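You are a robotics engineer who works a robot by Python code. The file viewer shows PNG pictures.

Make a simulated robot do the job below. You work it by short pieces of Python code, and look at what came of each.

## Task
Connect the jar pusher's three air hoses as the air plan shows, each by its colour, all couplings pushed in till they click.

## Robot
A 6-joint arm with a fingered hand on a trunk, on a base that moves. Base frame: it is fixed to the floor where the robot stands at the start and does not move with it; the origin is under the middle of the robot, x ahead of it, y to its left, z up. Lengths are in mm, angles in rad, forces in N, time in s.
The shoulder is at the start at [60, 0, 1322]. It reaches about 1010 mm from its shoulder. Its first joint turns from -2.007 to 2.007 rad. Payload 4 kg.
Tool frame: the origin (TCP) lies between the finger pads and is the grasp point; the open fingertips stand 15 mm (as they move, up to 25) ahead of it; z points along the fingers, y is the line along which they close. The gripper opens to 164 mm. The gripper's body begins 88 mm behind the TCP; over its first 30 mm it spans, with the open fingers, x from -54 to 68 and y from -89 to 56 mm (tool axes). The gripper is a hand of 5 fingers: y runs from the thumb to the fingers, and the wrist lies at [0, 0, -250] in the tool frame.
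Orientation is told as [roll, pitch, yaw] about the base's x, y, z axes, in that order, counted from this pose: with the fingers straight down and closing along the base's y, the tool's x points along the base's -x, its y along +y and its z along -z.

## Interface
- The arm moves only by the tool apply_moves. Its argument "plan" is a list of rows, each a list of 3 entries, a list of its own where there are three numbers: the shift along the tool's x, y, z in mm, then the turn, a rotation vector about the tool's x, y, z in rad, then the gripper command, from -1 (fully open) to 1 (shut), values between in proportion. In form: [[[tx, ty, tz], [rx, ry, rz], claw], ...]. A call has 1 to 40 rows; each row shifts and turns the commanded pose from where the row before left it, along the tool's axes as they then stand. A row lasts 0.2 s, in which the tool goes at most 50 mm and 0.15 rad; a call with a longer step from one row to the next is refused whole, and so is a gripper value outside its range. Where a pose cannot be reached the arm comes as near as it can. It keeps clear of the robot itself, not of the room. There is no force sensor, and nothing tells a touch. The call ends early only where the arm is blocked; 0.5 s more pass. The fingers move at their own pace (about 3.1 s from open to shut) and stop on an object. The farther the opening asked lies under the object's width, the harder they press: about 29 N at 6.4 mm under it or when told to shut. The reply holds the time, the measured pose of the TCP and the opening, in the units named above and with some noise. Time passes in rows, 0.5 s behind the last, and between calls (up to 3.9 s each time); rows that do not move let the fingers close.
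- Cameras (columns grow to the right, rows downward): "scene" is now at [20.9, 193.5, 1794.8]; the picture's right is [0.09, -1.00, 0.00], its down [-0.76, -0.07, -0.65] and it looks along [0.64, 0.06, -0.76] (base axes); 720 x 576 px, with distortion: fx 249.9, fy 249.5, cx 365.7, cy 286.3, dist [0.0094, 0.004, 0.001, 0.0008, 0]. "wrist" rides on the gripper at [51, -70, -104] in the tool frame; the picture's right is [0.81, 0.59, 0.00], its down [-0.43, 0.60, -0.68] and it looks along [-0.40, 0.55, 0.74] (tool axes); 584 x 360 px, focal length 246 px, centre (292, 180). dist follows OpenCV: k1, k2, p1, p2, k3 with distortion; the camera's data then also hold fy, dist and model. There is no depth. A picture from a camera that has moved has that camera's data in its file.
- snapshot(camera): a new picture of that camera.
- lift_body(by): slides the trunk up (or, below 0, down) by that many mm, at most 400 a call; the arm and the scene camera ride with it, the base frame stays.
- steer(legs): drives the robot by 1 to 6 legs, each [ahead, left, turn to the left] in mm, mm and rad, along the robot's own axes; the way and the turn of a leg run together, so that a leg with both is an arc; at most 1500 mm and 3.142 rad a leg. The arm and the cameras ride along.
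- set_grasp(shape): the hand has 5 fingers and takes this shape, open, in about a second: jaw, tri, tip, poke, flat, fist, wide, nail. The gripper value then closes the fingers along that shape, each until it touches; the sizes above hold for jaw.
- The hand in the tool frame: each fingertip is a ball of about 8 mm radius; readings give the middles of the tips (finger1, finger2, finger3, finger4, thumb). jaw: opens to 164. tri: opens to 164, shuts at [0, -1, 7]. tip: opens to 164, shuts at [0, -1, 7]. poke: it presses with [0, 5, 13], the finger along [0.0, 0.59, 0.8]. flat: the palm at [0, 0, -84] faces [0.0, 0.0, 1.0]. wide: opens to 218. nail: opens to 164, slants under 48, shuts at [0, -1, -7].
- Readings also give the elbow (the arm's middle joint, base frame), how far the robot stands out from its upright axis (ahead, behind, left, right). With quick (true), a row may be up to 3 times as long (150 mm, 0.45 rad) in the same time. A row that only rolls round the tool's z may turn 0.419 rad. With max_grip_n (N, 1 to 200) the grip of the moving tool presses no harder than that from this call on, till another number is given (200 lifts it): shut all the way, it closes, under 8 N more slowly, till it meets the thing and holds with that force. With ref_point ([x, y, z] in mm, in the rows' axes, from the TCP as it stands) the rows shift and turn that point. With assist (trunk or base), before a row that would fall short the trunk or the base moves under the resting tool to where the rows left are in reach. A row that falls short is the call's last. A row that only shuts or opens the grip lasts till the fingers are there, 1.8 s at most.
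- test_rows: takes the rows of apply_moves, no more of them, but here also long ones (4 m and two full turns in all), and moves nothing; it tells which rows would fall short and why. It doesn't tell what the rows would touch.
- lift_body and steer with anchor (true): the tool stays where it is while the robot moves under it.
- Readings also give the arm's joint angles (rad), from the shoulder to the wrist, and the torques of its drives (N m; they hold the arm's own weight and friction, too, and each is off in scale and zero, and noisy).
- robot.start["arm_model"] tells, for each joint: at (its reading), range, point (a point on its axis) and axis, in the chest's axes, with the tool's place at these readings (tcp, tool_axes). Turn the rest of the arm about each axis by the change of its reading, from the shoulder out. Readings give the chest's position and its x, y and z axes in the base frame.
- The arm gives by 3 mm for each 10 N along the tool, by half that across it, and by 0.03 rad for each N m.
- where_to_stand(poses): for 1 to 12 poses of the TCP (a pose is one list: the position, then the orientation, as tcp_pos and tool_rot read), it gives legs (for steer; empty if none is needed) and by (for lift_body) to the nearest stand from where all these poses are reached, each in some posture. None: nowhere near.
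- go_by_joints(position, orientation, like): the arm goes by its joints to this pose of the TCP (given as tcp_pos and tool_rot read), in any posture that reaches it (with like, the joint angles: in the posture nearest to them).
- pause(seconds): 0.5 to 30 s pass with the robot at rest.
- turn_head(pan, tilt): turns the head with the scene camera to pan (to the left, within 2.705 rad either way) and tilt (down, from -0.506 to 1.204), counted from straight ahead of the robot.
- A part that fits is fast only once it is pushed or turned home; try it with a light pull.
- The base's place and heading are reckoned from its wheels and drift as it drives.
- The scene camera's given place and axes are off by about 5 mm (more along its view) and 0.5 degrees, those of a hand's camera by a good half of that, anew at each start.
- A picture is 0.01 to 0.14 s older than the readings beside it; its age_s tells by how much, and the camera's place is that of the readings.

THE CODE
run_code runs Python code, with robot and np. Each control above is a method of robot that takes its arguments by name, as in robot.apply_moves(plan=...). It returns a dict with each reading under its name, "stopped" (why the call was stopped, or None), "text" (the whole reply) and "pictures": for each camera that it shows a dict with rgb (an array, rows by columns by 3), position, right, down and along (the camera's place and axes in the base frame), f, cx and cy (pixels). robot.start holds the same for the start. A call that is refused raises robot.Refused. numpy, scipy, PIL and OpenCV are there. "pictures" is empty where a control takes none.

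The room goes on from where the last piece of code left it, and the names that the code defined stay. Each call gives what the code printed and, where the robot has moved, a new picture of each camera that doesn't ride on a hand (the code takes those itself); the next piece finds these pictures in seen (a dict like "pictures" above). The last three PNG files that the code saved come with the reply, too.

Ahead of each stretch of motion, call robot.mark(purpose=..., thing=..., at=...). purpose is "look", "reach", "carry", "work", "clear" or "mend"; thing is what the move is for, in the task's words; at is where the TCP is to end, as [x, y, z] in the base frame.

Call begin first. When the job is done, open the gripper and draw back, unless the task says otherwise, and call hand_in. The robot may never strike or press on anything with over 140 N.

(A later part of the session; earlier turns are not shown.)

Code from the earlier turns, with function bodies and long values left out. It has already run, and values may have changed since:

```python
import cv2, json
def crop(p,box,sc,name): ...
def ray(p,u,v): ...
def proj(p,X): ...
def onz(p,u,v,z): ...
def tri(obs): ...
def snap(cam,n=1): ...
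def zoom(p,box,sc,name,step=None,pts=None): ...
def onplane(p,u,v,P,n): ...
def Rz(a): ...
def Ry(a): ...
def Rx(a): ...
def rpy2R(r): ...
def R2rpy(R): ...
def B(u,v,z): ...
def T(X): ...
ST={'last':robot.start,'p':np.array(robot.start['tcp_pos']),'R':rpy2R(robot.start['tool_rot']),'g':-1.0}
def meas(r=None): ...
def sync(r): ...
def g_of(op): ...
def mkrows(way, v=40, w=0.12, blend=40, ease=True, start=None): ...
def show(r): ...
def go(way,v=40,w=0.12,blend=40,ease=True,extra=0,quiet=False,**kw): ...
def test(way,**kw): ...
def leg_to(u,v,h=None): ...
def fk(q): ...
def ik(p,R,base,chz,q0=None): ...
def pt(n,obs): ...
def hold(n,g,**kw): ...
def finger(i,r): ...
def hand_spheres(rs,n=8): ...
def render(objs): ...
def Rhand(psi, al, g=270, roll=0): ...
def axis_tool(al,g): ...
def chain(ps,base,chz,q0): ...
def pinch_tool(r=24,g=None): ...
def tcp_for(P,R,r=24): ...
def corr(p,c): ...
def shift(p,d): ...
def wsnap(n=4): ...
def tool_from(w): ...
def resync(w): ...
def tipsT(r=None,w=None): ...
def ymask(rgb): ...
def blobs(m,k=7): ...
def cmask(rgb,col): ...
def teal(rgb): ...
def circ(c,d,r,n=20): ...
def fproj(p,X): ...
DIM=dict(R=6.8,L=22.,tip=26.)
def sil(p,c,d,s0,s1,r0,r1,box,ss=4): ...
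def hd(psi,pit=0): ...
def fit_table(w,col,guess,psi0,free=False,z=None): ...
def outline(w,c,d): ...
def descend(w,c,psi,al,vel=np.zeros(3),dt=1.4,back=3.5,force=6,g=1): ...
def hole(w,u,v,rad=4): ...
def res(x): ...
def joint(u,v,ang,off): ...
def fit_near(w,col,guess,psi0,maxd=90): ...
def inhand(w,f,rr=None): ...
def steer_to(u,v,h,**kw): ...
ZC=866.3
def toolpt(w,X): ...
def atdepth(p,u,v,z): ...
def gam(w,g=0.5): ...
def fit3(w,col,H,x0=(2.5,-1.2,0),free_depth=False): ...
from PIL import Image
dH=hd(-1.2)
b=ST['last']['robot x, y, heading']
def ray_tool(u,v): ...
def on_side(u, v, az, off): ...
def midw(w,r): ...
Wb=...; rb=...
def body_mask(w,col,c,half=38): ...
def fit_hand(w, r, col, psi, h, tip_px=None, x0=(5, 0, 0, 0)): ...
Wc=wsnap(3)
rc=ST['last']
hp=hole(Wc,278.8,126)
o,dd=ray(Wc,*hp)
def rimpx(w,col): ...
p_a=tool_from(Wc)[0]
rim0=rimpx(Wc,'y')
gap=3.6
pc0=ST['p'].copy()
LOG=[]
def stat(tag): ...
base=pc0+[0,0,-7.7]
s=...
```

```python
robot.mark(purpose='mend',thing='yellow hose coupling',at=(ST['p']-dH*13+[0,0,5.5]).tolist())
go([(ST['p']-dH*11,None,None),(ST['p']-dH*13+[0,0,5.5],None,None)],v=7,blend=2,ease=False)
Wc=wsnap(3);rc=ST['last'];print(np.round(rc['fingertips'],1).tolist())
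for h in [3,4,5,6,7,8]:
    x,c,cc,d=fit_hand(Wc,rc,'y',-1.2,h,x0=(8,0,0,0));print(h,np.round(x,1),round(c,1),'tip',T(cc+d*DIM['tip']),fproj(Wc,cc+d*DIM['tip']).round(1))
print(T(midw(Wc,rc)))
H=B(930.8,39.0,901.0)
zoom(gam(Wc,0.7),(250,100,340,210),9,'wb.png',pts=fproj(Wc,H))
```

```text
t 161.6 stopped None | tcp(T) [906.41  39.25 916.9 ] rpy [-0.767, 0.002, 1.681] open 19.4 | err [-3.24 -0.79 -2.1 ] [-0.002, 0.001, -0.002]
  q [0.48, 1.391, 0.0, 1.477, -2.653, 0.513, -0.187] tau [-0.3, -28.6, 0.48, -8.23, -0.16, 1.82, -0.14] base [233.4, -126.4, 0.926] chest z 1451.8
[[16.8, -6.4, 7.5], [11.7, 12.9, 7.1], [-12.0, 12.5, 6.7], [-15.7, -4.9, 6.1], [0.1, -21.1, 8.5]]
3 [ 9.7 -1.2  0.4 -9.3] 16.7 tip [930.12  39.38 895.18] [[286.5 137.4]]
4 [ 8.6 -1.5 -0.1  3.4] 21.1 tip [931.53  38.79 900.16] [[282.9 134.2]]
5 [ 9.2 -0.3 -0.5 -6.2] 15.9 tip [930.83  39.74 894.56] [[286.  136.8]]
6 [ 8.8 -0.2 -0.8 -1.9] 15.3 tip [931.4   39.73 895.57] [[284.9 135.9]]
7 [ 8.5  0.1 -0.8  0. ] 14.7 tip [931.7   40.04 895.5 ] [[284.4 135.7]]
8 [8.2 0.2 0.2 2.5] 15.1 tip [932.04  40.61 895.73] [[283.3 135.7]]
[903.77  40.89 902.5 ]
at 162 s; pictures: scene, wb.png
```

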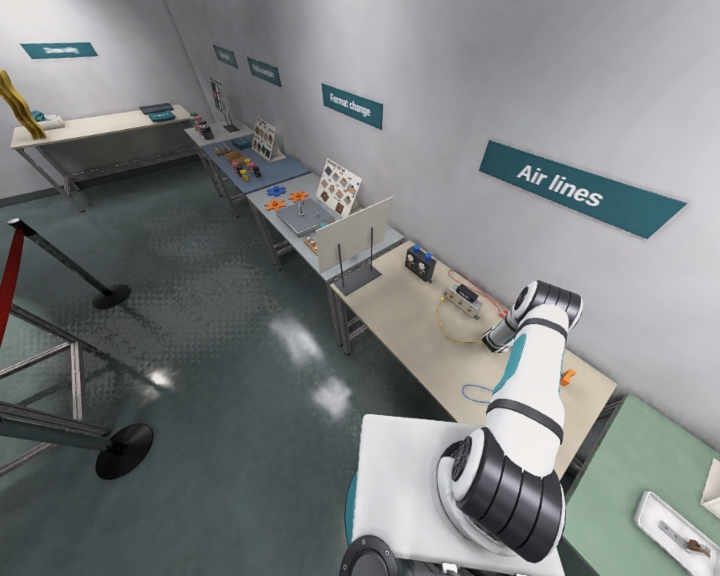

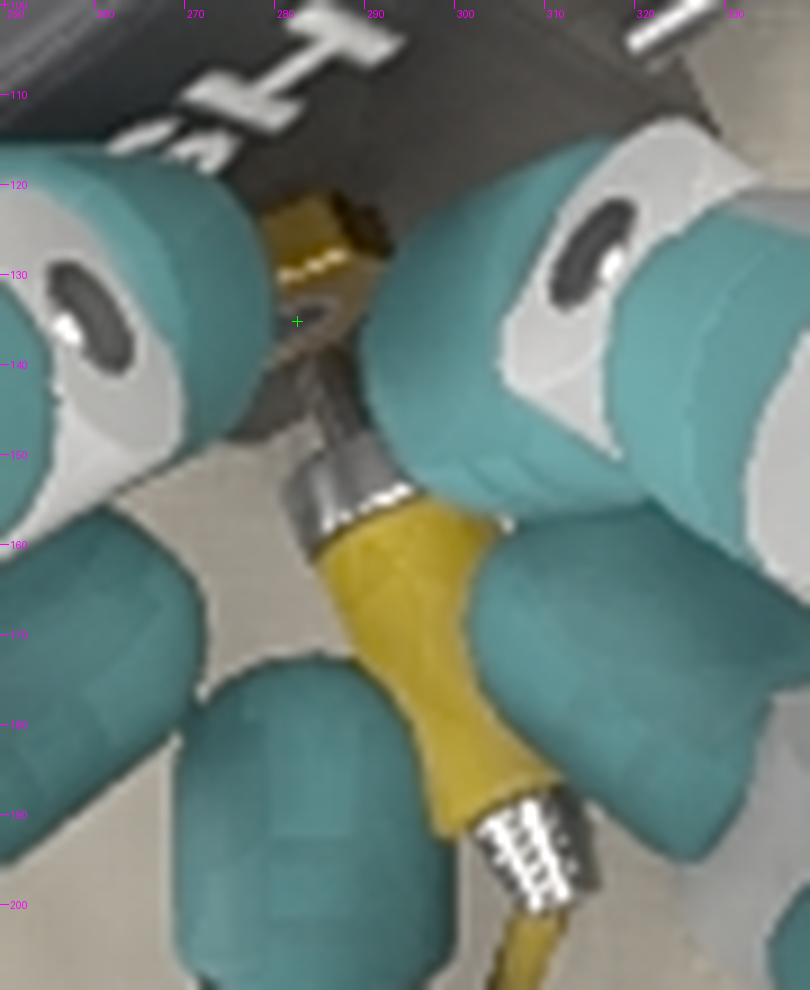

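```python
robot.mark(purpose='mend',thing='yellow hose coupling',at=(ST['p']-dH*9).tolist())
go([(ST['p']-dH*9,None,None)],v=5,ease=False)
Wc=wsnap(3);rc=ST['last'];print(np.round(rc['fingertips'],1).tolist())
for h in [4,5,6,7,8]:
    x,c,cc,d=fit_hand(Wc,rc,'y',-1.2,h,x0=(8,0,0,0));print(h,np.round(x,1),round(c,1),'tip',T(cc+d*DIM['tip']),fproj(Wc,cc+d*DIM['tip']).round(1))
print(T(midw(Wc,rc)))
zoom(gam(Wc,0.7),(250,100,340,210),9,'wb.png',pts=fproj(Wc,H))
```

```text
t 162.5 stopped None | tcp(T) [899.62  39.05 919.  ] rpy [-0.77, 0.003, 1.683] open 18.8 | err [-1.02 -1.18  0.  ] [-0.003, -0.002, 0.0]
  q [0.475, 1.377, 0.0, 1.506, -2.663, 0.534, -0.171] tau [-0.4, -24.87, 0.31, -5.68, 0.04, 0.89, -0.15] base [233.3, -126.4, 0.926] chest z 1451.9
[[16.8, -6.4, 7.5], [11.0, 13.7, 5.8], [-12.0, 12.9, 5.8], [-15.7, -4.9, 6.1], [0.1, -17.8, 6.4]]
4 [ 7.9 -2.1  1.   3.9] 22.4 tip [923.13  38.68 904.18] [[282.6 135.1]]
5 [ 8.5 -0.7 -0.7 -5.1] 18.6 tip [922.5   39.28 898.78] [[286.1 137.3]]
6 [ 7.7 -1.2  1.   3.8] 18.2 tip [923.32  39.55 902.19] [[282.8 135.8]]
7 [ 7.6 -0.8  0.9  3.8] 17.0 tip [923.49  39.89 901.2 ] [[282.9 136. ]]
8 [ 7.5 -0.4  1.1  3.5] 16.5 tip [923.63  40.4  900.06] [[283.  136.5]]
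[894.7   40.86 906.27]
at 163 s; pictures: scene, wb.png
```

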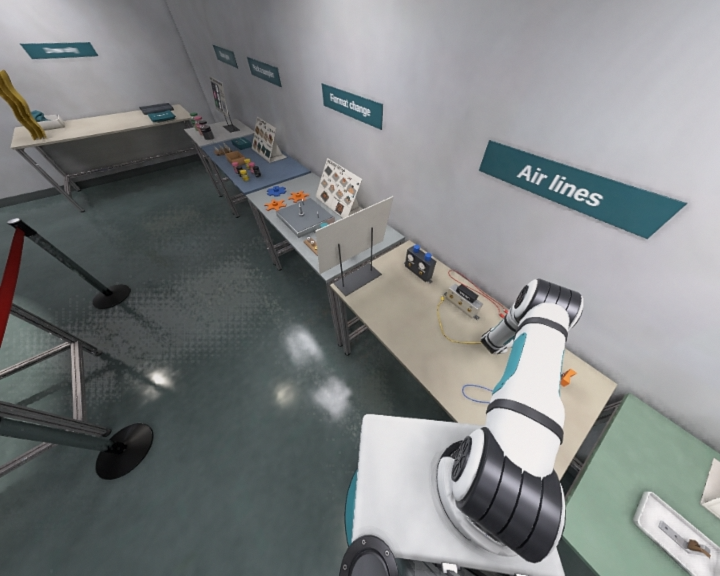

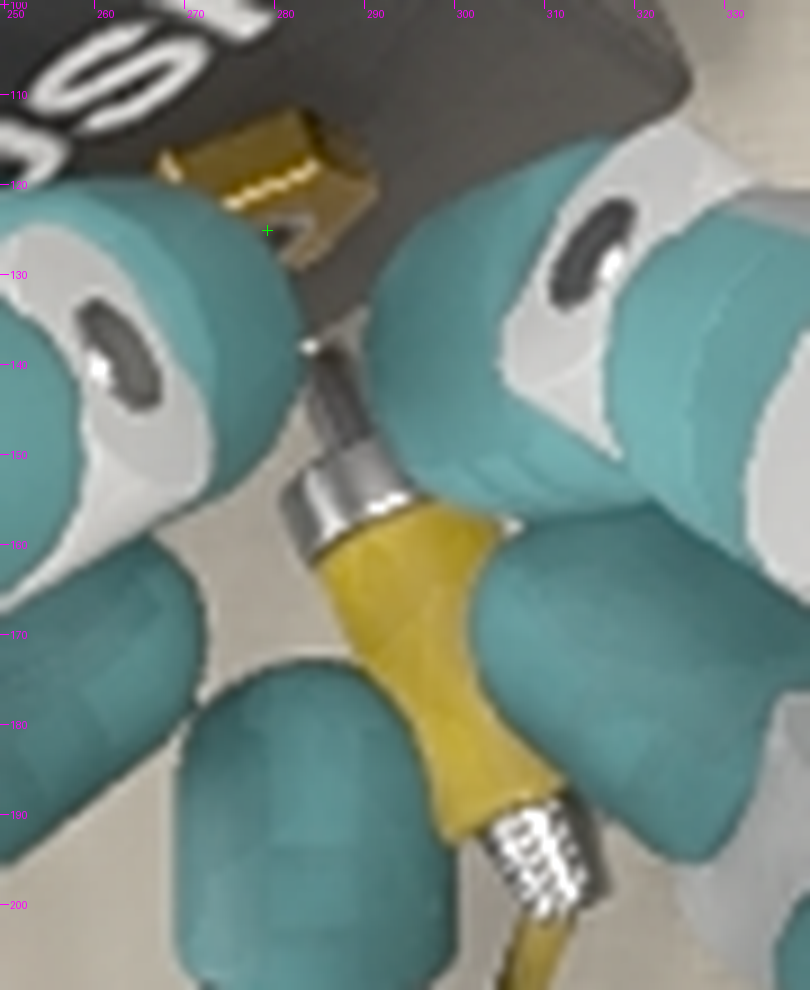

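```python
for nm,w_,r_,tp_,hs in [('Wb',Wb,rb,(284.4,135.2),[3,4,5]),('Wc',Wc,rc,(285.0,137.8),[6,7,8,9])]:
  for h in hs:
    x,c,cc,d=fit_hand(w_,r_,'y',-1.2,h,tip_px=np.array(tp_),x0=(7,0,0,0));print(nm,h,np.round(x,1),round(c,1),'tip',T(cc+d*DIM['tip']),fproj(w_,cc+d*DIM['tip']).round(1))
o,dd=ray(Wc,279.7,126.0)
for z in [900,901,902]: print(T(o+dd*(z-o[2])/dd[2]))
a=np.hstack([gam(Wb,.6)[125:205,270:325],gam(Wc,.6)[125:205,270:325]])
Image.fromarray(a).resize((110*11,80*11),Image.LANCZOS).save('wb.png')
```

```text
Wb 3 [ 5.1 -0.4 -1.4 -0.4] 13.3 tip [924.33  38.56 900.67] [[284.4 135. ]]
Wb 4 [ 4.9 -0.1 -1.3  0.1] 13.7 tip [924.55  38.9  899.98] [[284.3 135.1]]
Wb 5 [ 4.7  0.3 -1.8  1.2] 14.8 tip [924.74  39.02 899.55] [[284.3 135. ]]
Wc 6 [ 8.3 -0.4  0.3 -3.7] 19.3 tip [922.78  40.   898.43] [[285.2 137.6]]
Wc 7 [ 8.1 -0.1  0.2 -2.9] 19.2 tip [923.01  40.31 897.81] [[285.1 137.6]]
Wc 8 [ 7.9  0.3  0.1 -2.1] 19.6 tip [923.21  40.59 897.2 ] [[285.  137.6]]
Wc 9 [ 7.7  0.7 -0.4 -1.4] 20.3 tip [923.44  40.82 896.55] [[285.  137.6]]
[930.56  39.34 900.  ]
[930.18  38.98 901.  ]
[929.8   38.61 902.  ]
at 163 s; pictures: wb.png
```

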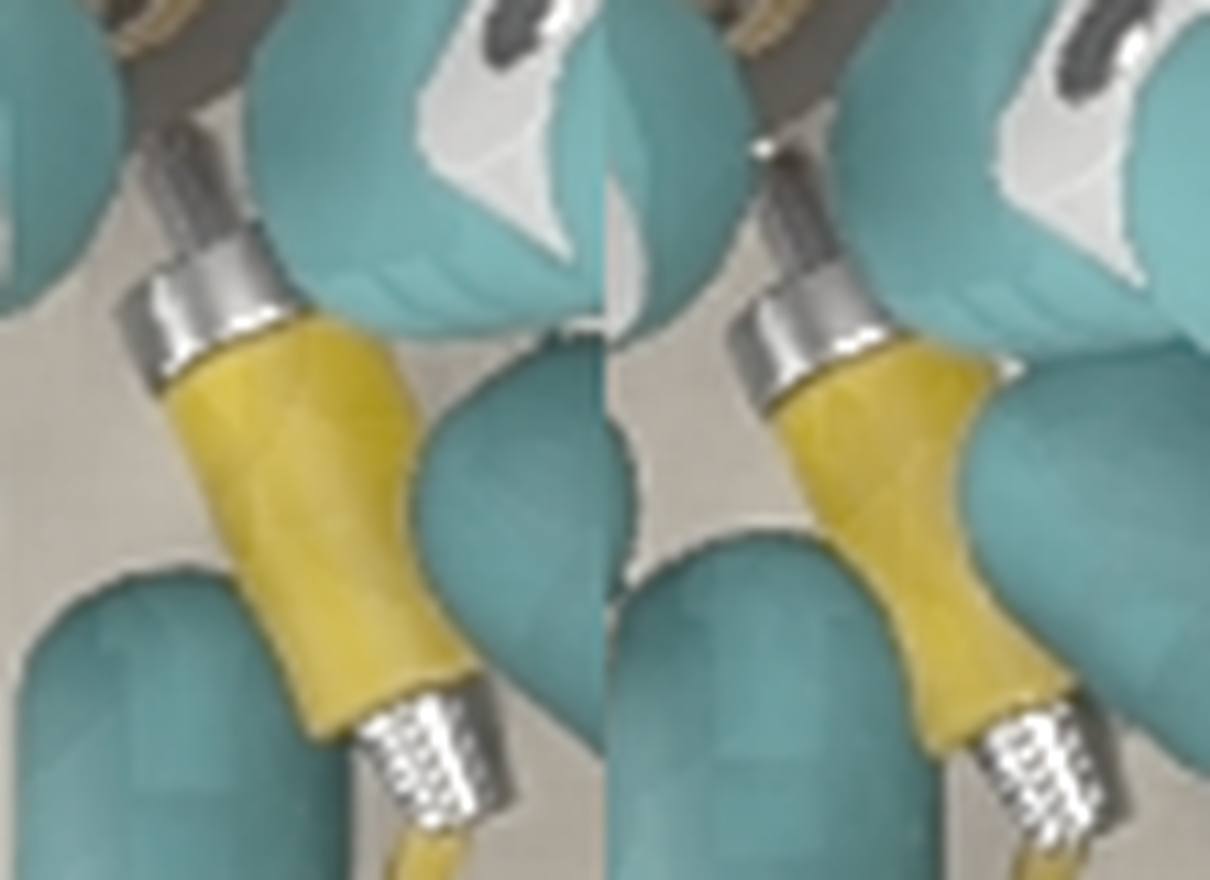

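```python
x,c,cc,d=fit_hand(Wc,rc,'y',-1.2,7.2,tip_px=np.array([285.,137.8]),x0=(8,0,0,0))
H=B(930.5,39.1,900.8)
tt=toolpt(Wc,cc+d*DIM['tip'])
def tipnow(w): p,R=tool_from(w);return p+R@tt
def rel(X): v=X-H;return np.round([v@dH,v@hd(88.8),v[2]],1)
robot.mark(purpose='work',thing='yellow hose coupling into pusher port PUSH',at=(ST['p']+dH*13+[0,0,3]).tolist())
go([(ST['p']+(H-dH*2.0-tipnow(Wc)),None,None)],v=4,ease=False,quiet=True)
Wd=wsnap(2);e=rel(tipnow(Wd));print('tip rel',e)
corr_=-(hd(88.8)*e[1]+np.array([0,0,e[2]]))*0.8
go([(ST['p']+corr_+dH*1.0,None,None),(ST['p']+corr_+dH*(5.5-e[0]),None,None)],v=3.5,blend=0.5,ease=False)
We=wsnap(3);re_=ST['last'];print('tip rel',rel(tipnow(We)),np.round(re_['fingertips'],1).tolist())
print(fit3(We,'y',H))
zoom(gam(Wd,0.7),(250,100,340,210),9,'wa.png',pts=np.vstack([fproj(Wd,H),fproj(Wd,tipnow(Wd))]))
zoom(gam(We,0.7),(250,100,340,210),9,'wb.png',pts=np.vstack([fproj(We,H),fproj(We,tipnow(We))]))
```

```text
tip rel [ 0.7  0.9 -2.1]
t 164.2 stopped None | tcp(T) [906.63  38.61 923.  ] rpy [-0.764, 0.005, 1.684] open 18.6 | err [-4.25  0.4  -0.75] [-0.005, 0.003, 0.001]
  q [0.485, 1.375, 0.0, 1.489, -2.658, 0.51, -0.187] tau [1.27, -27.61, 0.53, -7.89, 0.02, 1.73, -0.14] base [233.2, -126.4, 0.928] chest z 1451.9
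tip rel [ 2.1 -0.6  1.6] [[16.8, -6.4, 7.5], [11.4, 13.9, 7.4], [-11.4, 15.3, 7.0], [-15.7, -4.9, 6.1], [0.1, -17.8, 6.4]]
(array([ 5.99, -0.93,  4.45]), np.float64(100.6837617760655))
at 164 s; pictures: scene, wa.png, wb.png
```

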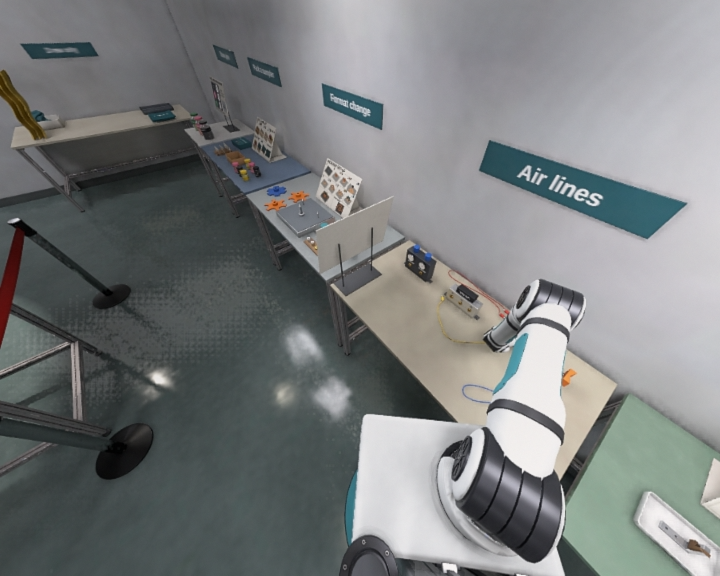

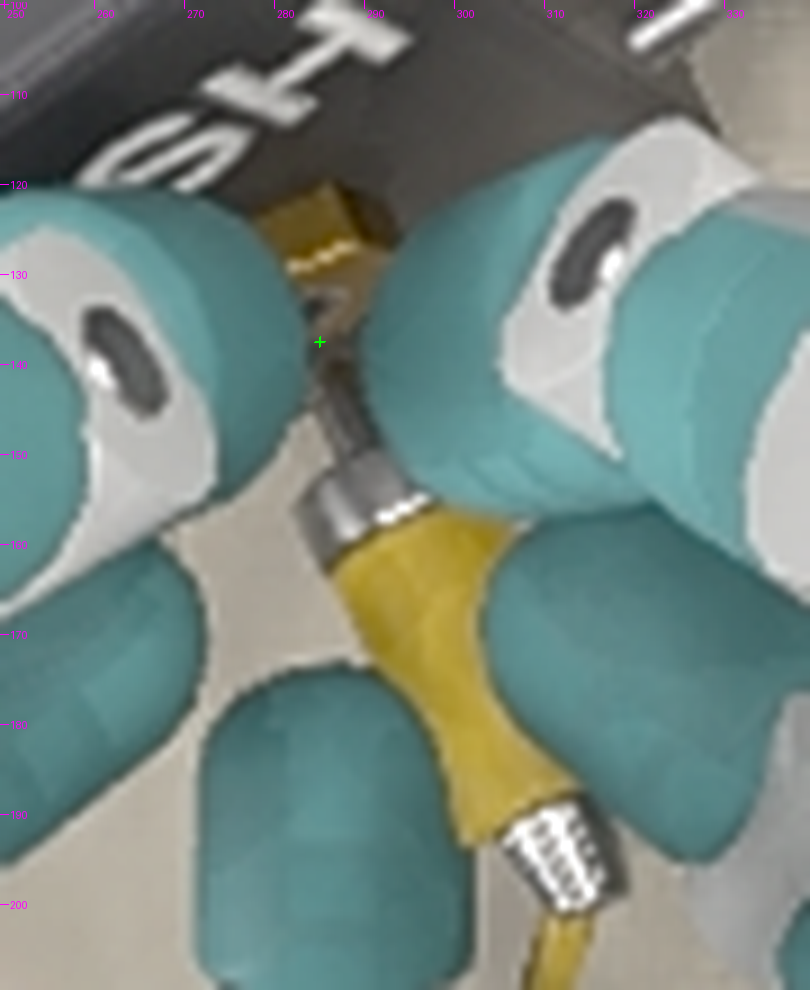

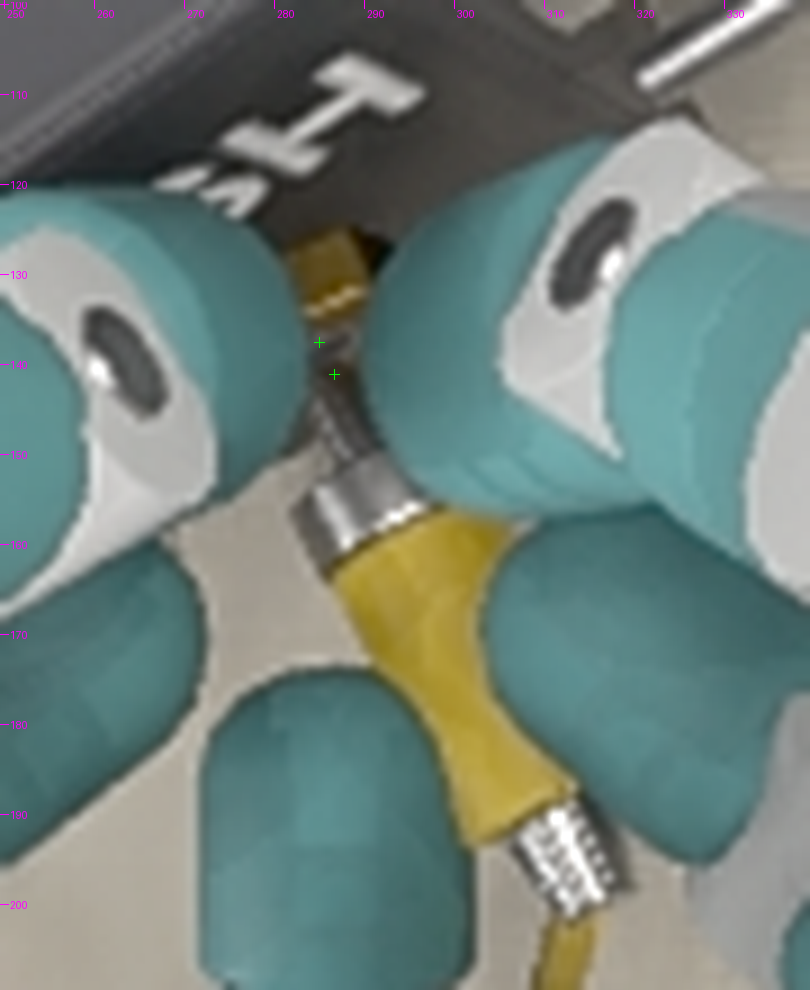

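```python
Wf=wsnap(8);print(rel(tipnow(Wf)))
a=np.hstack([gam(x_,.5)[120:165,272:302] for x_ in (Wc,Wd,Wf)])
Image.fromarray(a).resize((90*14,45*14),Image.BICUBIC).save('wb.png')
print(fproj(Wf,H),fproj(Wc,H))
Image.fromarray(Wf['rgb']).resize((1168,720),Image.LANCZOS).save('w.png')
```

```text
[ 2.1 -0.6  1.6]
[[286.67 141.09]] [[279.47 125.7 ]]
at 164 s; pictures: wb.png, w.png
```

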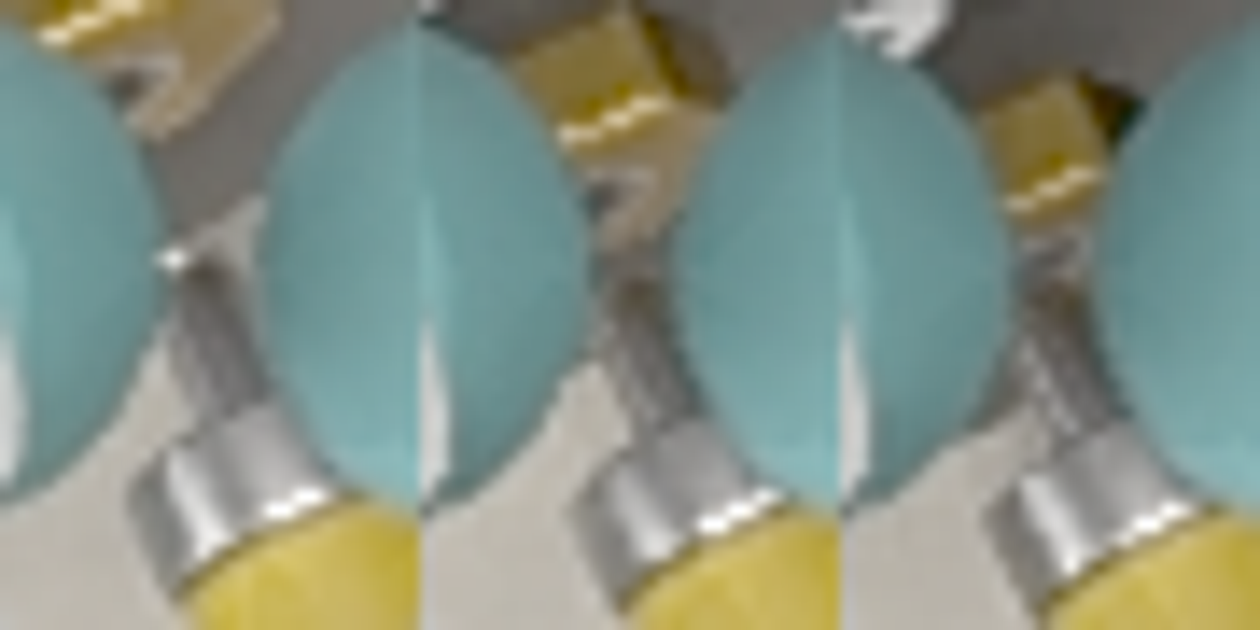

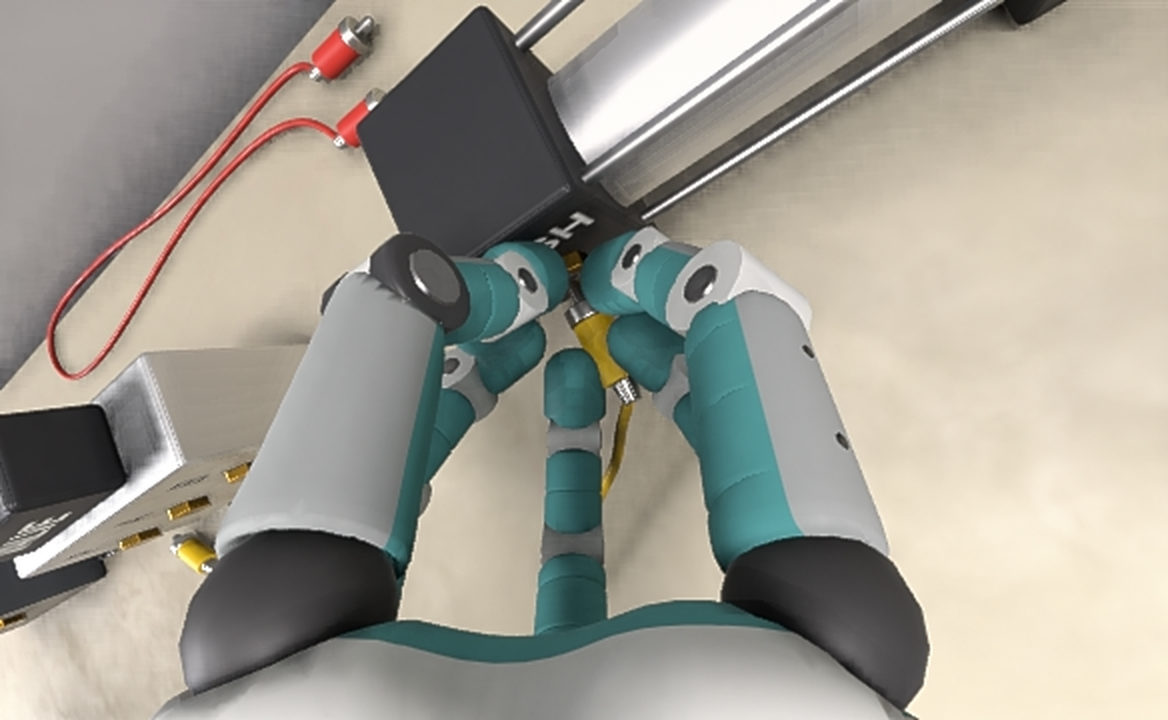

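```python
p=ST['p'].copy();dz=np.array([0,0,2.8])+0.3*hd(88.8)
go([(p-dH*4,None,None),(p-dH*4+dz,None,None),(p+dH*4+dz,None,None)],v=4,blend=1,ease=False)
Wg=wsnap(6);rg=ST['last'];print(np.round(rg['fingertips'],1).tolist())
a=np.hstack([gam(x_,.5)[120:205,272:322] for x_ in (Wf,Wg)])
Image.fromarray(a).resize((100*11,85*11),Image.BICUBIC).save('wb.png')
```

```text
t 165.6 stopped None | tcp(T) [910.74  39.17 926.8 ] rpy [-0.762, 0.005, 1.684] open 19.2 | err [-4.15  0.75  0.25] [-0.006, 0.005, 0.001]
  q [0.485, 1.372, 0.0, 1.48, -2.646, 0.496, -0.202] tau [0.8, -28.23, 0.4, -9.43, -0.13, 2.18, -0.08] base [233.2, -126.4, 0.928] chest z 1451.8
[[16.8, -6.4, 7.5], [10.8, 16.3, 7.2], [-11.4, 15.3, 7.0], [-17.2, -5.2, 6.6], [0.6, -16.6, 6.2]]
at 166 s; pictures: scene, wb.png
```

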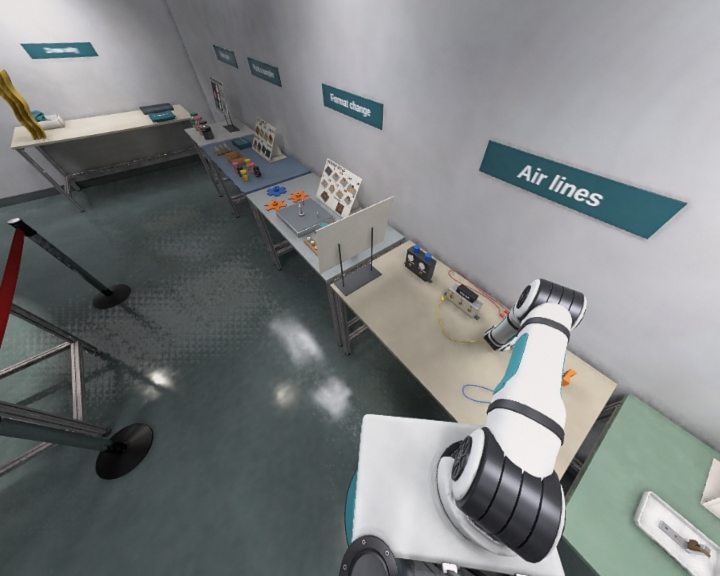

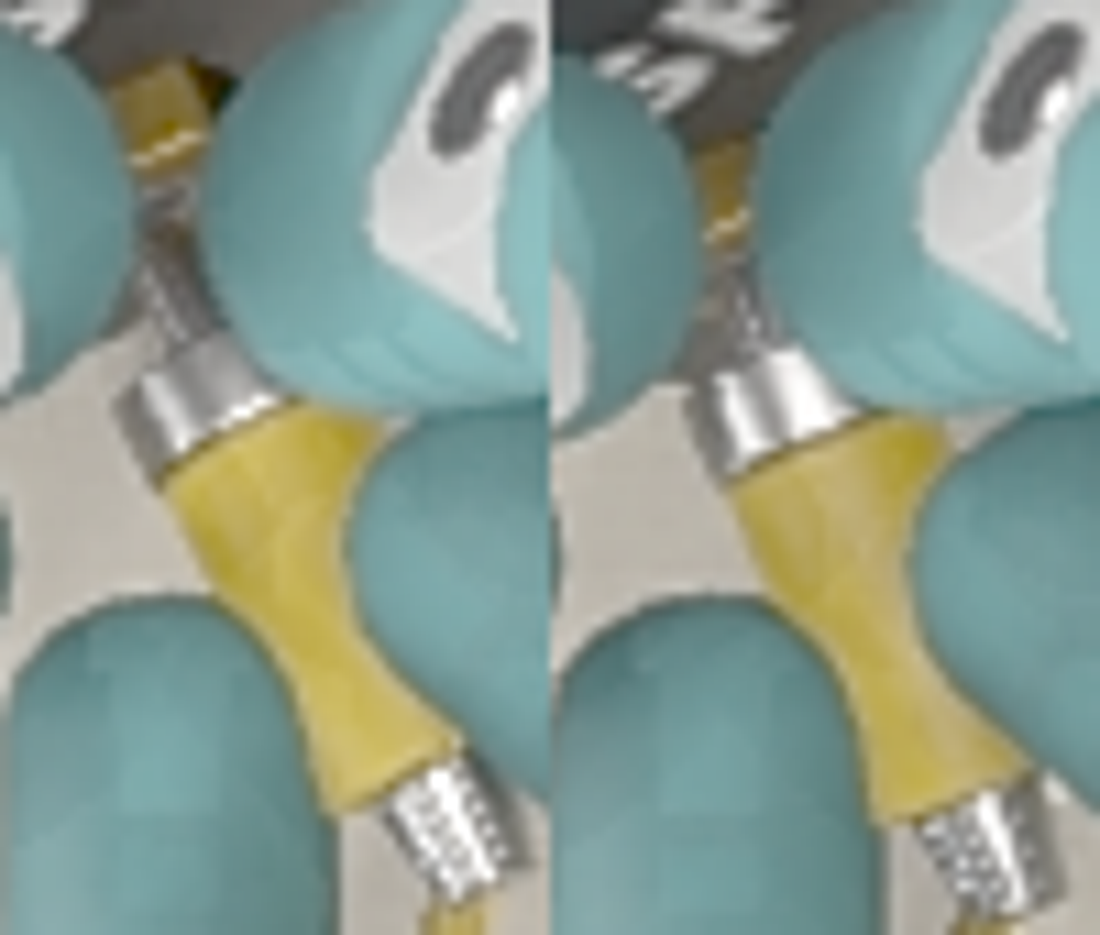

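```python
robot.mark(purpose='work',thing='yellow hose coupling into pusher port PUSH',at=(ST['p']-dH*18).tolist())
hold(1,g_of(30),max_grip_n=30)
go([(ST['p']-dH*18.5,None,None)],v=10,ease=False)
Wh=wsnap(6);rh=ST['last'];print(np.round(rh['fingertips'],1).tolist(),T(midw(Wh,rh)))
print(fit3(Wh,'y',H))
zoom(gam(Wh,0.7),(245,90,345,210),8,'wb.png',pts=fproj(Wh,H))
```

```text
t 166.8 stopped None | tcp(T) [909.67  38.71 925.4 ] rpy [-0.762, 0.006, 1.684] open 34.1 | err [-5.22  0.28 -1.15] [-0.007, 0.005, 0.001]
  q [0.485, 1.374, 0.0, 1.482, -2.649, 0.501, -0.199] tau [1.44, -31.62, 0.3, -11.35, -0.06, 3.17, -0.09] base [233.2, -126.4, 0.926] chest z 1451.8
t 167.9 stopped None | tcp(T) [897.32  39.96 928.1 ] rpy [-0.77, 0.002, 1.682] open 30.5 | err [0.93 1.14 1.55] [-0.002, -0.002, -0.001]
  q [0.475, 1.353, 0.0, 1.538, -2.667, 0.539, -0.166] tau [-0.59, -24.85, 0.33, -5.6, 0.05, 0.85, -0.15] base [233.4, -126.4, 0.926] chest z 1452.5
[[22.3, -7.4, 6.9], [12.8, 18.7, 7.0], [-12.2, 18.0, 7.1], [-21.8, -7.0, 5.5], [-0.2, -32.2, 10.2]] [889.97  38.96 910.22]
(array([-50.68,  59.09,  99.7 ]), np.float64(92.0))
at 168 s; pictures: scene, wb.png
```

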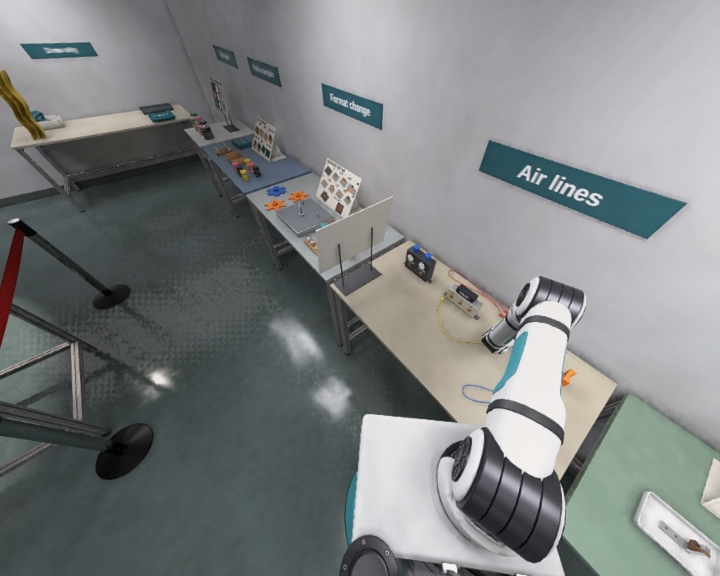

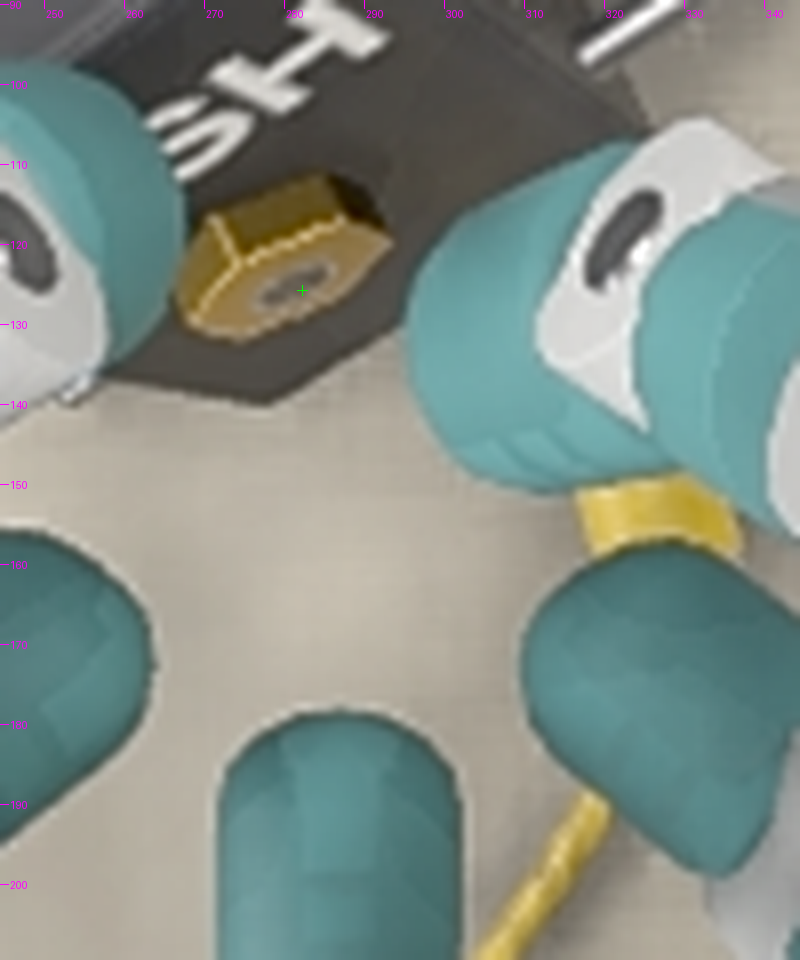

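```python
for px in [(317,151),(319,158),(334,150),(338,158),(327,153)]: print(px,T(onz(Wh,*px,ZC)))
for px in [(319,190),(305,210)]: print(px,T(onz(Wh,*px,862)))
for ps in [-30,-20,-10,0]:
    f=fit_table(Wh,'y',onz(Wh,327,155,ZC),ps);print(T(f[0]),f[1:3])
zoom(gam(Wh,0.8),(240,100,400,280),5,'wb.png',pts=outline(Wh,f[0],hd(f[1])))
```

```text
(317, 151) [910.92  34.91 866.3 ]
(319, 158) [905.39  36.   866.3 ]
(334, 150) [905.07  22.93 866.3 ]
(338, 158) [898.31  23.03 866.3 ]
(327, 153) [905.7   28.68 866.3 ]
(319, 190) [883.64  48.95 862.  ]
(305, 210) [874.23  67.4  862.  ]
[902.51  29.92 866.3 ] (np.float64(-15.51740020191619), np.float64(12.6))
[903.09  29.75 866.3 ] (np.float64(-15.643993836451923), np.float64(12.6))
[903.39  29.65 866.3 ] (np.float64(-15.617180414742498), np.float64(12.6))
[903.81  29.54 866.3 ] (np.float64(-15.102398691900975), np.float64(12.6))
at 168 s; pictures: wb.png
```

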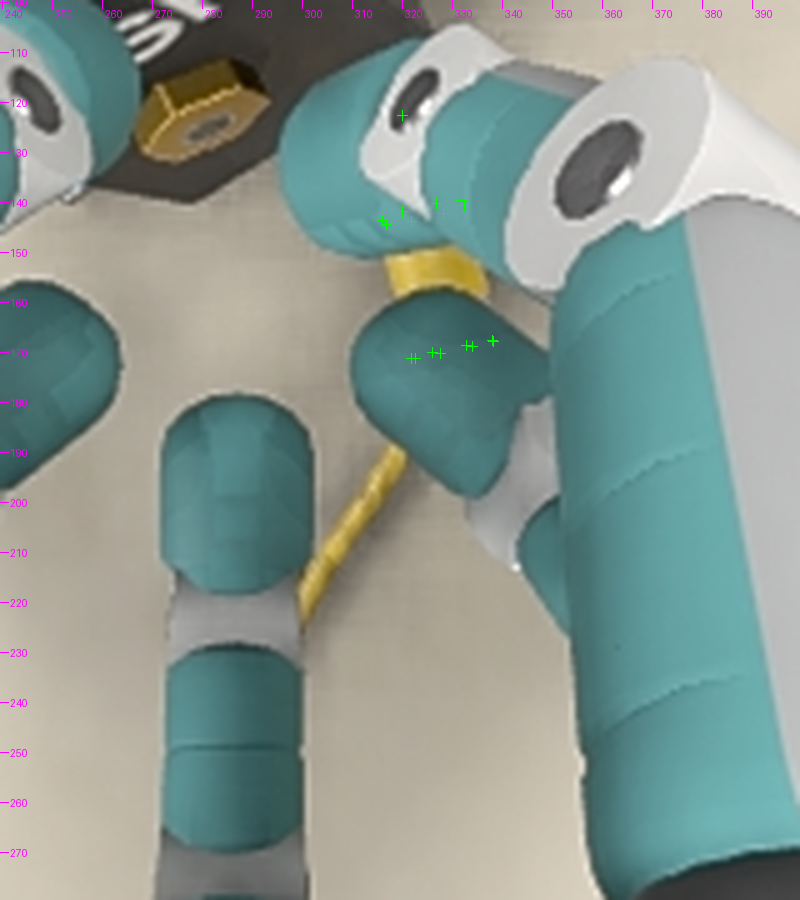

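```python
AL=40
def tcp_r(P,R,r): return np.array(P)-R@np.array([0,0.809*r,7.])
R1=Rhand(-15,AL);P1=B(891,25,886)
robot.mark(purpose='mend',thing='yellow hose coupling',at=tcp_r(P1,R1,21).tolist())
print(chain([(ST['p'],ST['R']),(tcp_r(P1,R1,21),R1)],b,1452,ST['last']['joint angles']))
rows,poses=mkrows([(tcp_r(P1,R1,21)-3*dH+[0,0,10],R1,None),(tcp_r(P1,R1,21),R1,None)],v=14,w=0.1,blend=8)
def run(rows,poses,g=None,extra=0,quiet=False,**kw):
    if g is not None:
        gs=g if isinstance(g,(list,tuple)) else [g]*len(rows)
        rows=[[a,b_,gg] for (a,b_,_),gg in zip(rows,gs)];poses=[(p,R,gg) for (p,R,_),gg in zip(poses,gs)]
    for i in range(extra): rows.append([[0,0,0],[0,0,0],rows[-1][2]]);poses.append(poses[-1])
    for i in range(0,len(rows),40):
        r=robot.apply_moves(plan=rows[i:i+40],**kw);ST['last']=r
        ST['p'],ST['R'],ST['g']=poses[min(i+40,len(rows))-1]
        if r['stopped']: print('STOPPED',r['text']);sync(r);break
    if not quiet: show(r)
    return r
run(rows,poses,g=g_of(26),max_grip_n=6)
W1=wsnap(4);r1=ST['last'];print(np.round(r1['fingertips'],1).tolist())
f=fit_near(W1,'y',B(909.8,28,ZC),-15);print(T(f[0]),f[1:3],inhand(W1,f))
zoom(gam(W1,0.8),(240,100,400,260),6,'wb.png',pts=outline(W1,f[0],hd(f[1])))
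```

```text
[([0.44, 1.43, 0.0, 1.39, -2.17, 0.47, -0.42], 'minlim', 0.24, 'jump', 0.05, 'err', 0, 'elbow', [589.0, 7.0, 1465.0], 'wrist', [744.0, 64.0, 1094.0])]
t 169.5 stopped None | tcp(T) [897.62  22.57 903.2 ] rpy [-0.702, 0.002, 1.44] open 26.4 | err [-1.6  -0.23  0.92] [-0.002, -0.004, -0.002]
  q [0.447, 1.415, 0.0, 1.41, -2.192, 0.473, -0.401] tau [0.14, -25.72, 0.41, -5.36, -0.2, 0.86, -0.11] base [233.3, -126.4, 0.926] chest z 1452.5
[[18.8, -8.0, 5.9], [12.1, 15.2, 6.2], [-12.6, 16.8, 5.7], [-19.8, -6.5, 5.5], [0.1, -21.5, 6.1]]
[909.61  27.19 866.3 ] (np.float64(-8.00451762694983), np.float64(16.9)) {'ahead_of_rear': -6.8, 'left': 4.0, 'tipz': 887.4}
at 170 s; pictures: scene, wb.png
```

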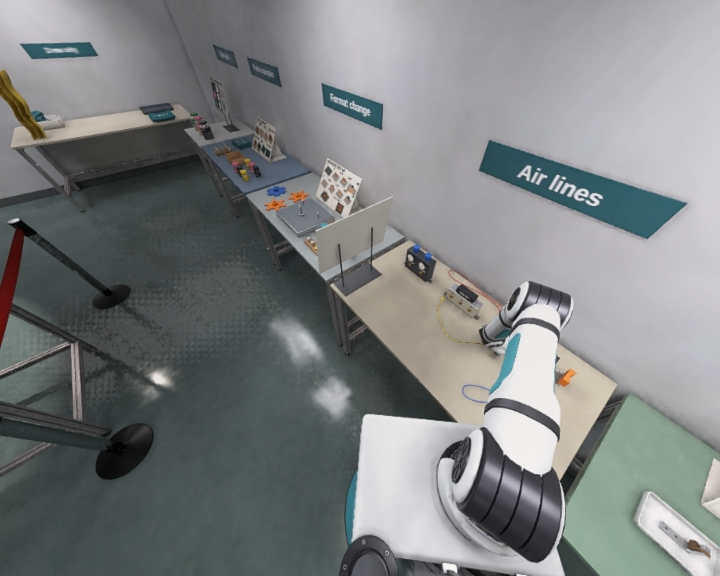

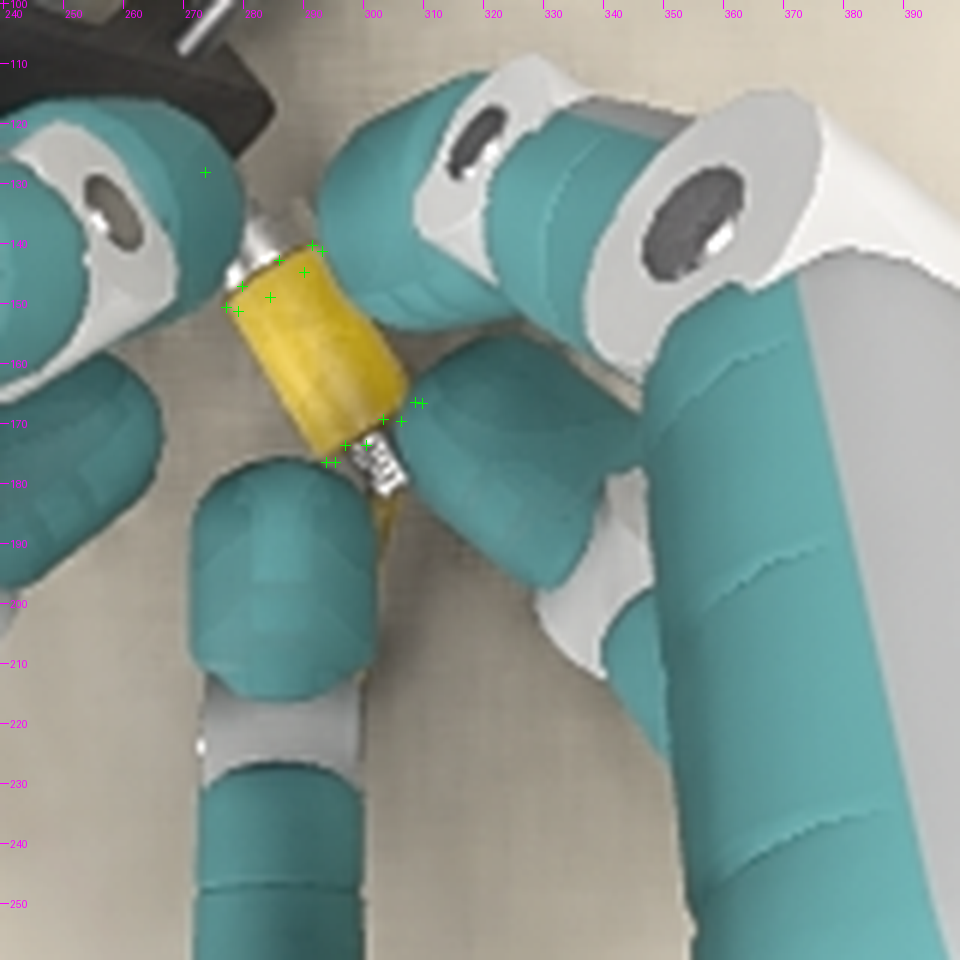

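```python
def cmdframe(w,X):
    # point seen in picture w, expressed consistently with the commanded pose
    p,R=tool_from(w);o=ST['p']-p;o[2]=0;return X+o
c0=cmdframe(W1,f[0]);ps=f[1]
R2=Rhand(ps,AL);P2=c0-hd(ps)*(DIM['L']/2+6.3);P2[2]=867.6
robot.mark(purpose='reach',thing='yellow hose coupling',at=tcp_r(P2,R2,21).tolist())
go([(tcp_r(P2+[0,0,9],R2,21),R2,None),(tcp_r(P2,R2,21),R2,None)],v=9,w=0.1,blend=4)
W2=wsnap(2);r2=ST['last'];print(np.round(r2['fingertips'],1).tolist())
f2=fit_near(W2,'y',f[0],ps);ih=inhand(W2,f2);print(T(f2[0]),f2[1:3],ih)
zoom(gam(W2,0.8),(240,90,350,210),8,'wa.png',pts=outline(W2,f2[0],hd(f2[1])))
if -8<ih['ahead_of_rear']<-3 and ih['tipz']<870.5 and abs(ih['left'])<2:
    hold(2,g_of(15),max_grip_n=14)
    Wa=wsnap(2);ra=ST['last'];print(np.round(ra['fingertips'],1).tolist())
    zoom(gam(Wa,0.8),(240,90,350,210),8,'wb.png')
```

```text
t 170.8 stopped None | tcp(T) [899.83  28.53 884.5 ] rpy [-0.699, 0.004, 1.563] open 26.0 | err [-0.85  0.63  0.62] [-0.004, -0.001, -0.001]
  q [0.471, 1.457, 0.0, 1.386, -2.409, 0.45, -0.316] tau [0.56, -23.5, 0.37, -5.29, -0.06, 0.73, -0.1] base [233.3, -126.4, 0.926] chest z 1452.5
[[18.8, -8.0, 5.9], [12.1, 15.2, 6.2], [-12.4, 15.7, 6.2], [-19.8, -6.5, 5.5], [0.1, -21.5, 6.1]]
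[908.29  28.11 866.3 ] (np.float64(-8.08025310010568), np.float64(17.8)) {'ahead_of_rear': -4.4, 'left': 0.7, 'tipz': 871.0}
at 171 s; pictures: scene, wa.png
```

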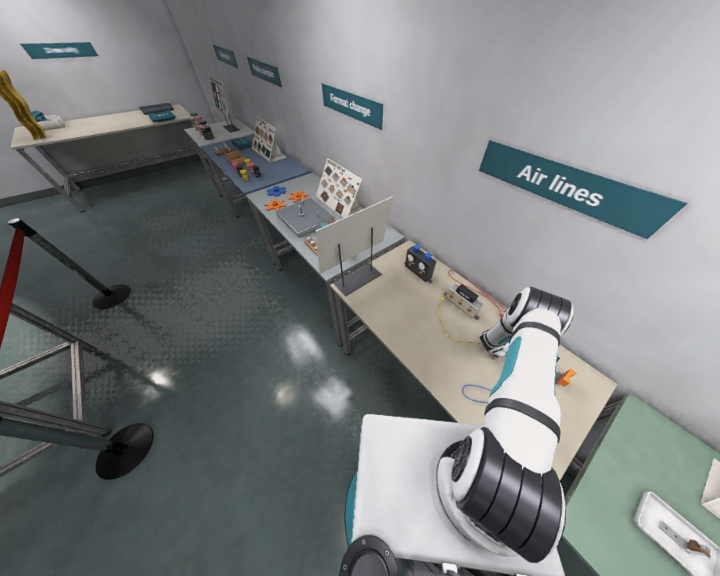

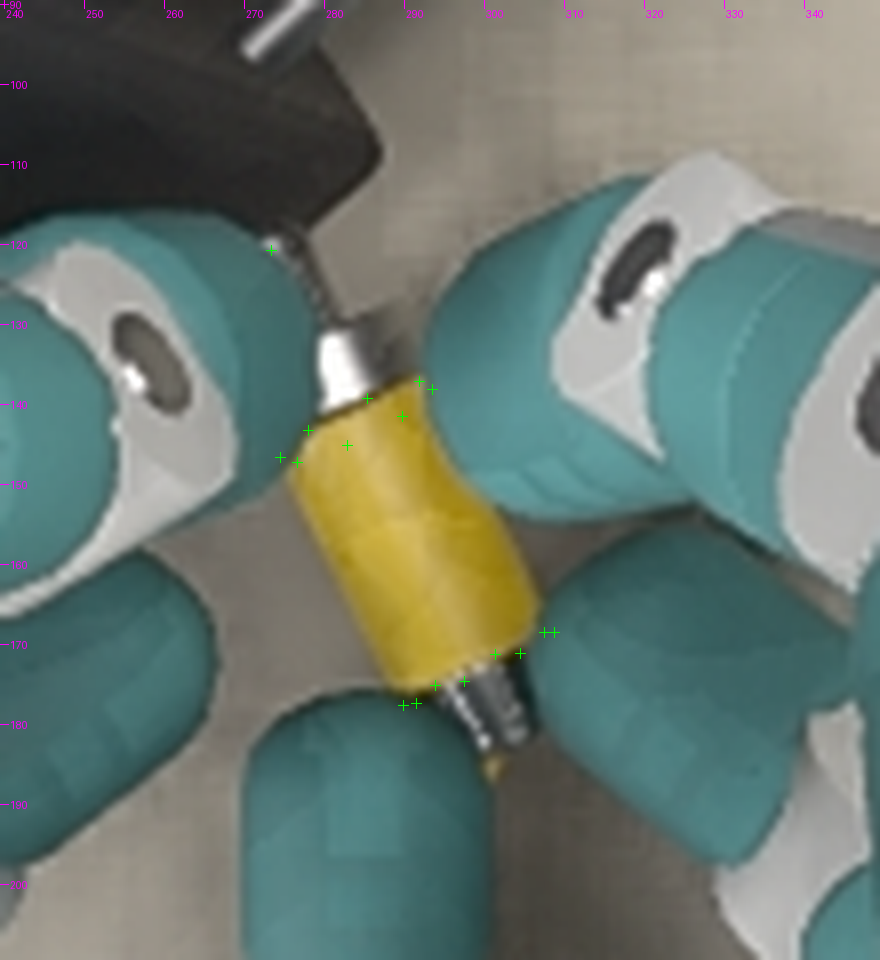

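```python
robot.mark(purpose='reach',thing='yellow hose coupling',at=(ST['p']-2*hd(ps)+[0,0,-1.5]).tolist())
go([(ST['p']-2*hd(ps)+[0,0,-1.5],None,None)],v=5,ease=False)
W2=wsnap(2);r2=ST['last'];print(np.round(r2['fingertips'],1).tolist())
f2=fit_near(W2,'y',f[0],ps);ih=inhand(W2,f2);print(T(f2[0]),f2[1:3],ih)
zoom(gam(W2,0.8),(240,90,350,210),8,'wa.png',pts=outline(W2,f2[0],hd(f2[1])))
if -8<ih['ahead_of_rear']<-3 and ih['tipz']<870.5 and abs(ih['left'])<2:
    hold(2,g_of(15),max_grip_n=14)
    Wa=wsnap(2);ra=ST['last'];print(np.round(ra['fingertips'],1).tolist())
    zoom(gam(Wa,0.8),(240,90,350,210),8,'wb.png')
```

```text
t 171.7 stopped None | tcp(T) [898.81  28.46 883.7 ] rpy [-0.699, 0.002, 1.563] open 26.0 | err [0.11 0.29 1.32] [-0.002, -0.001, -0.001]
  q [0.469, 1.461, 0.0, 1.386, -2.41, 0.454, -0.309] tau [-0.29, -21.76, 0.33, -3.66, 0.06, 0.3, -0.13] base [233.3, -126.4, 0.926] chest z 1452.5
[[18.8, -8.0, 5.9], [12.1, 15.2, 6.2], [-11.9, 15.4, 6.3], [-19.8, -6.5, 5.5], [0.1, -21.5, 6.1]]
[907.83  28.44 866.3 ] (np.float64(-7.70813282059997), np.float64(15.0)) {'ahead_of_rear': -4.1, 'left': 0.0, 'tipz': 869.8}
t 172.8 stopped None | tcp(T) [896.41  27.87 882.5 ] rpy [-0.695, 0.006, 1.561] open 17.5 | err [-2.29 -0.3   0.12] [-0.006, 0.003, -0.003]
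  q [0.469, 1.463, 0.0, 1.388, -2.41, 0.454, -0.311] tau [0.19, -27.14, 0.36, -6.91, -0.04, 1.45, -0.15] base [233.2, -126.4, 0.926] chest z 1452.5
[[10.5, -3.0, 3.9], [9.4, 11.3, 5.1], [-8.1, 9.5, 4.7], [-11.3, -3.6, 4.1], [0.0, -10.7, 4.1]]
at 173 s; pictures: scene, wa.png, wb.png
```

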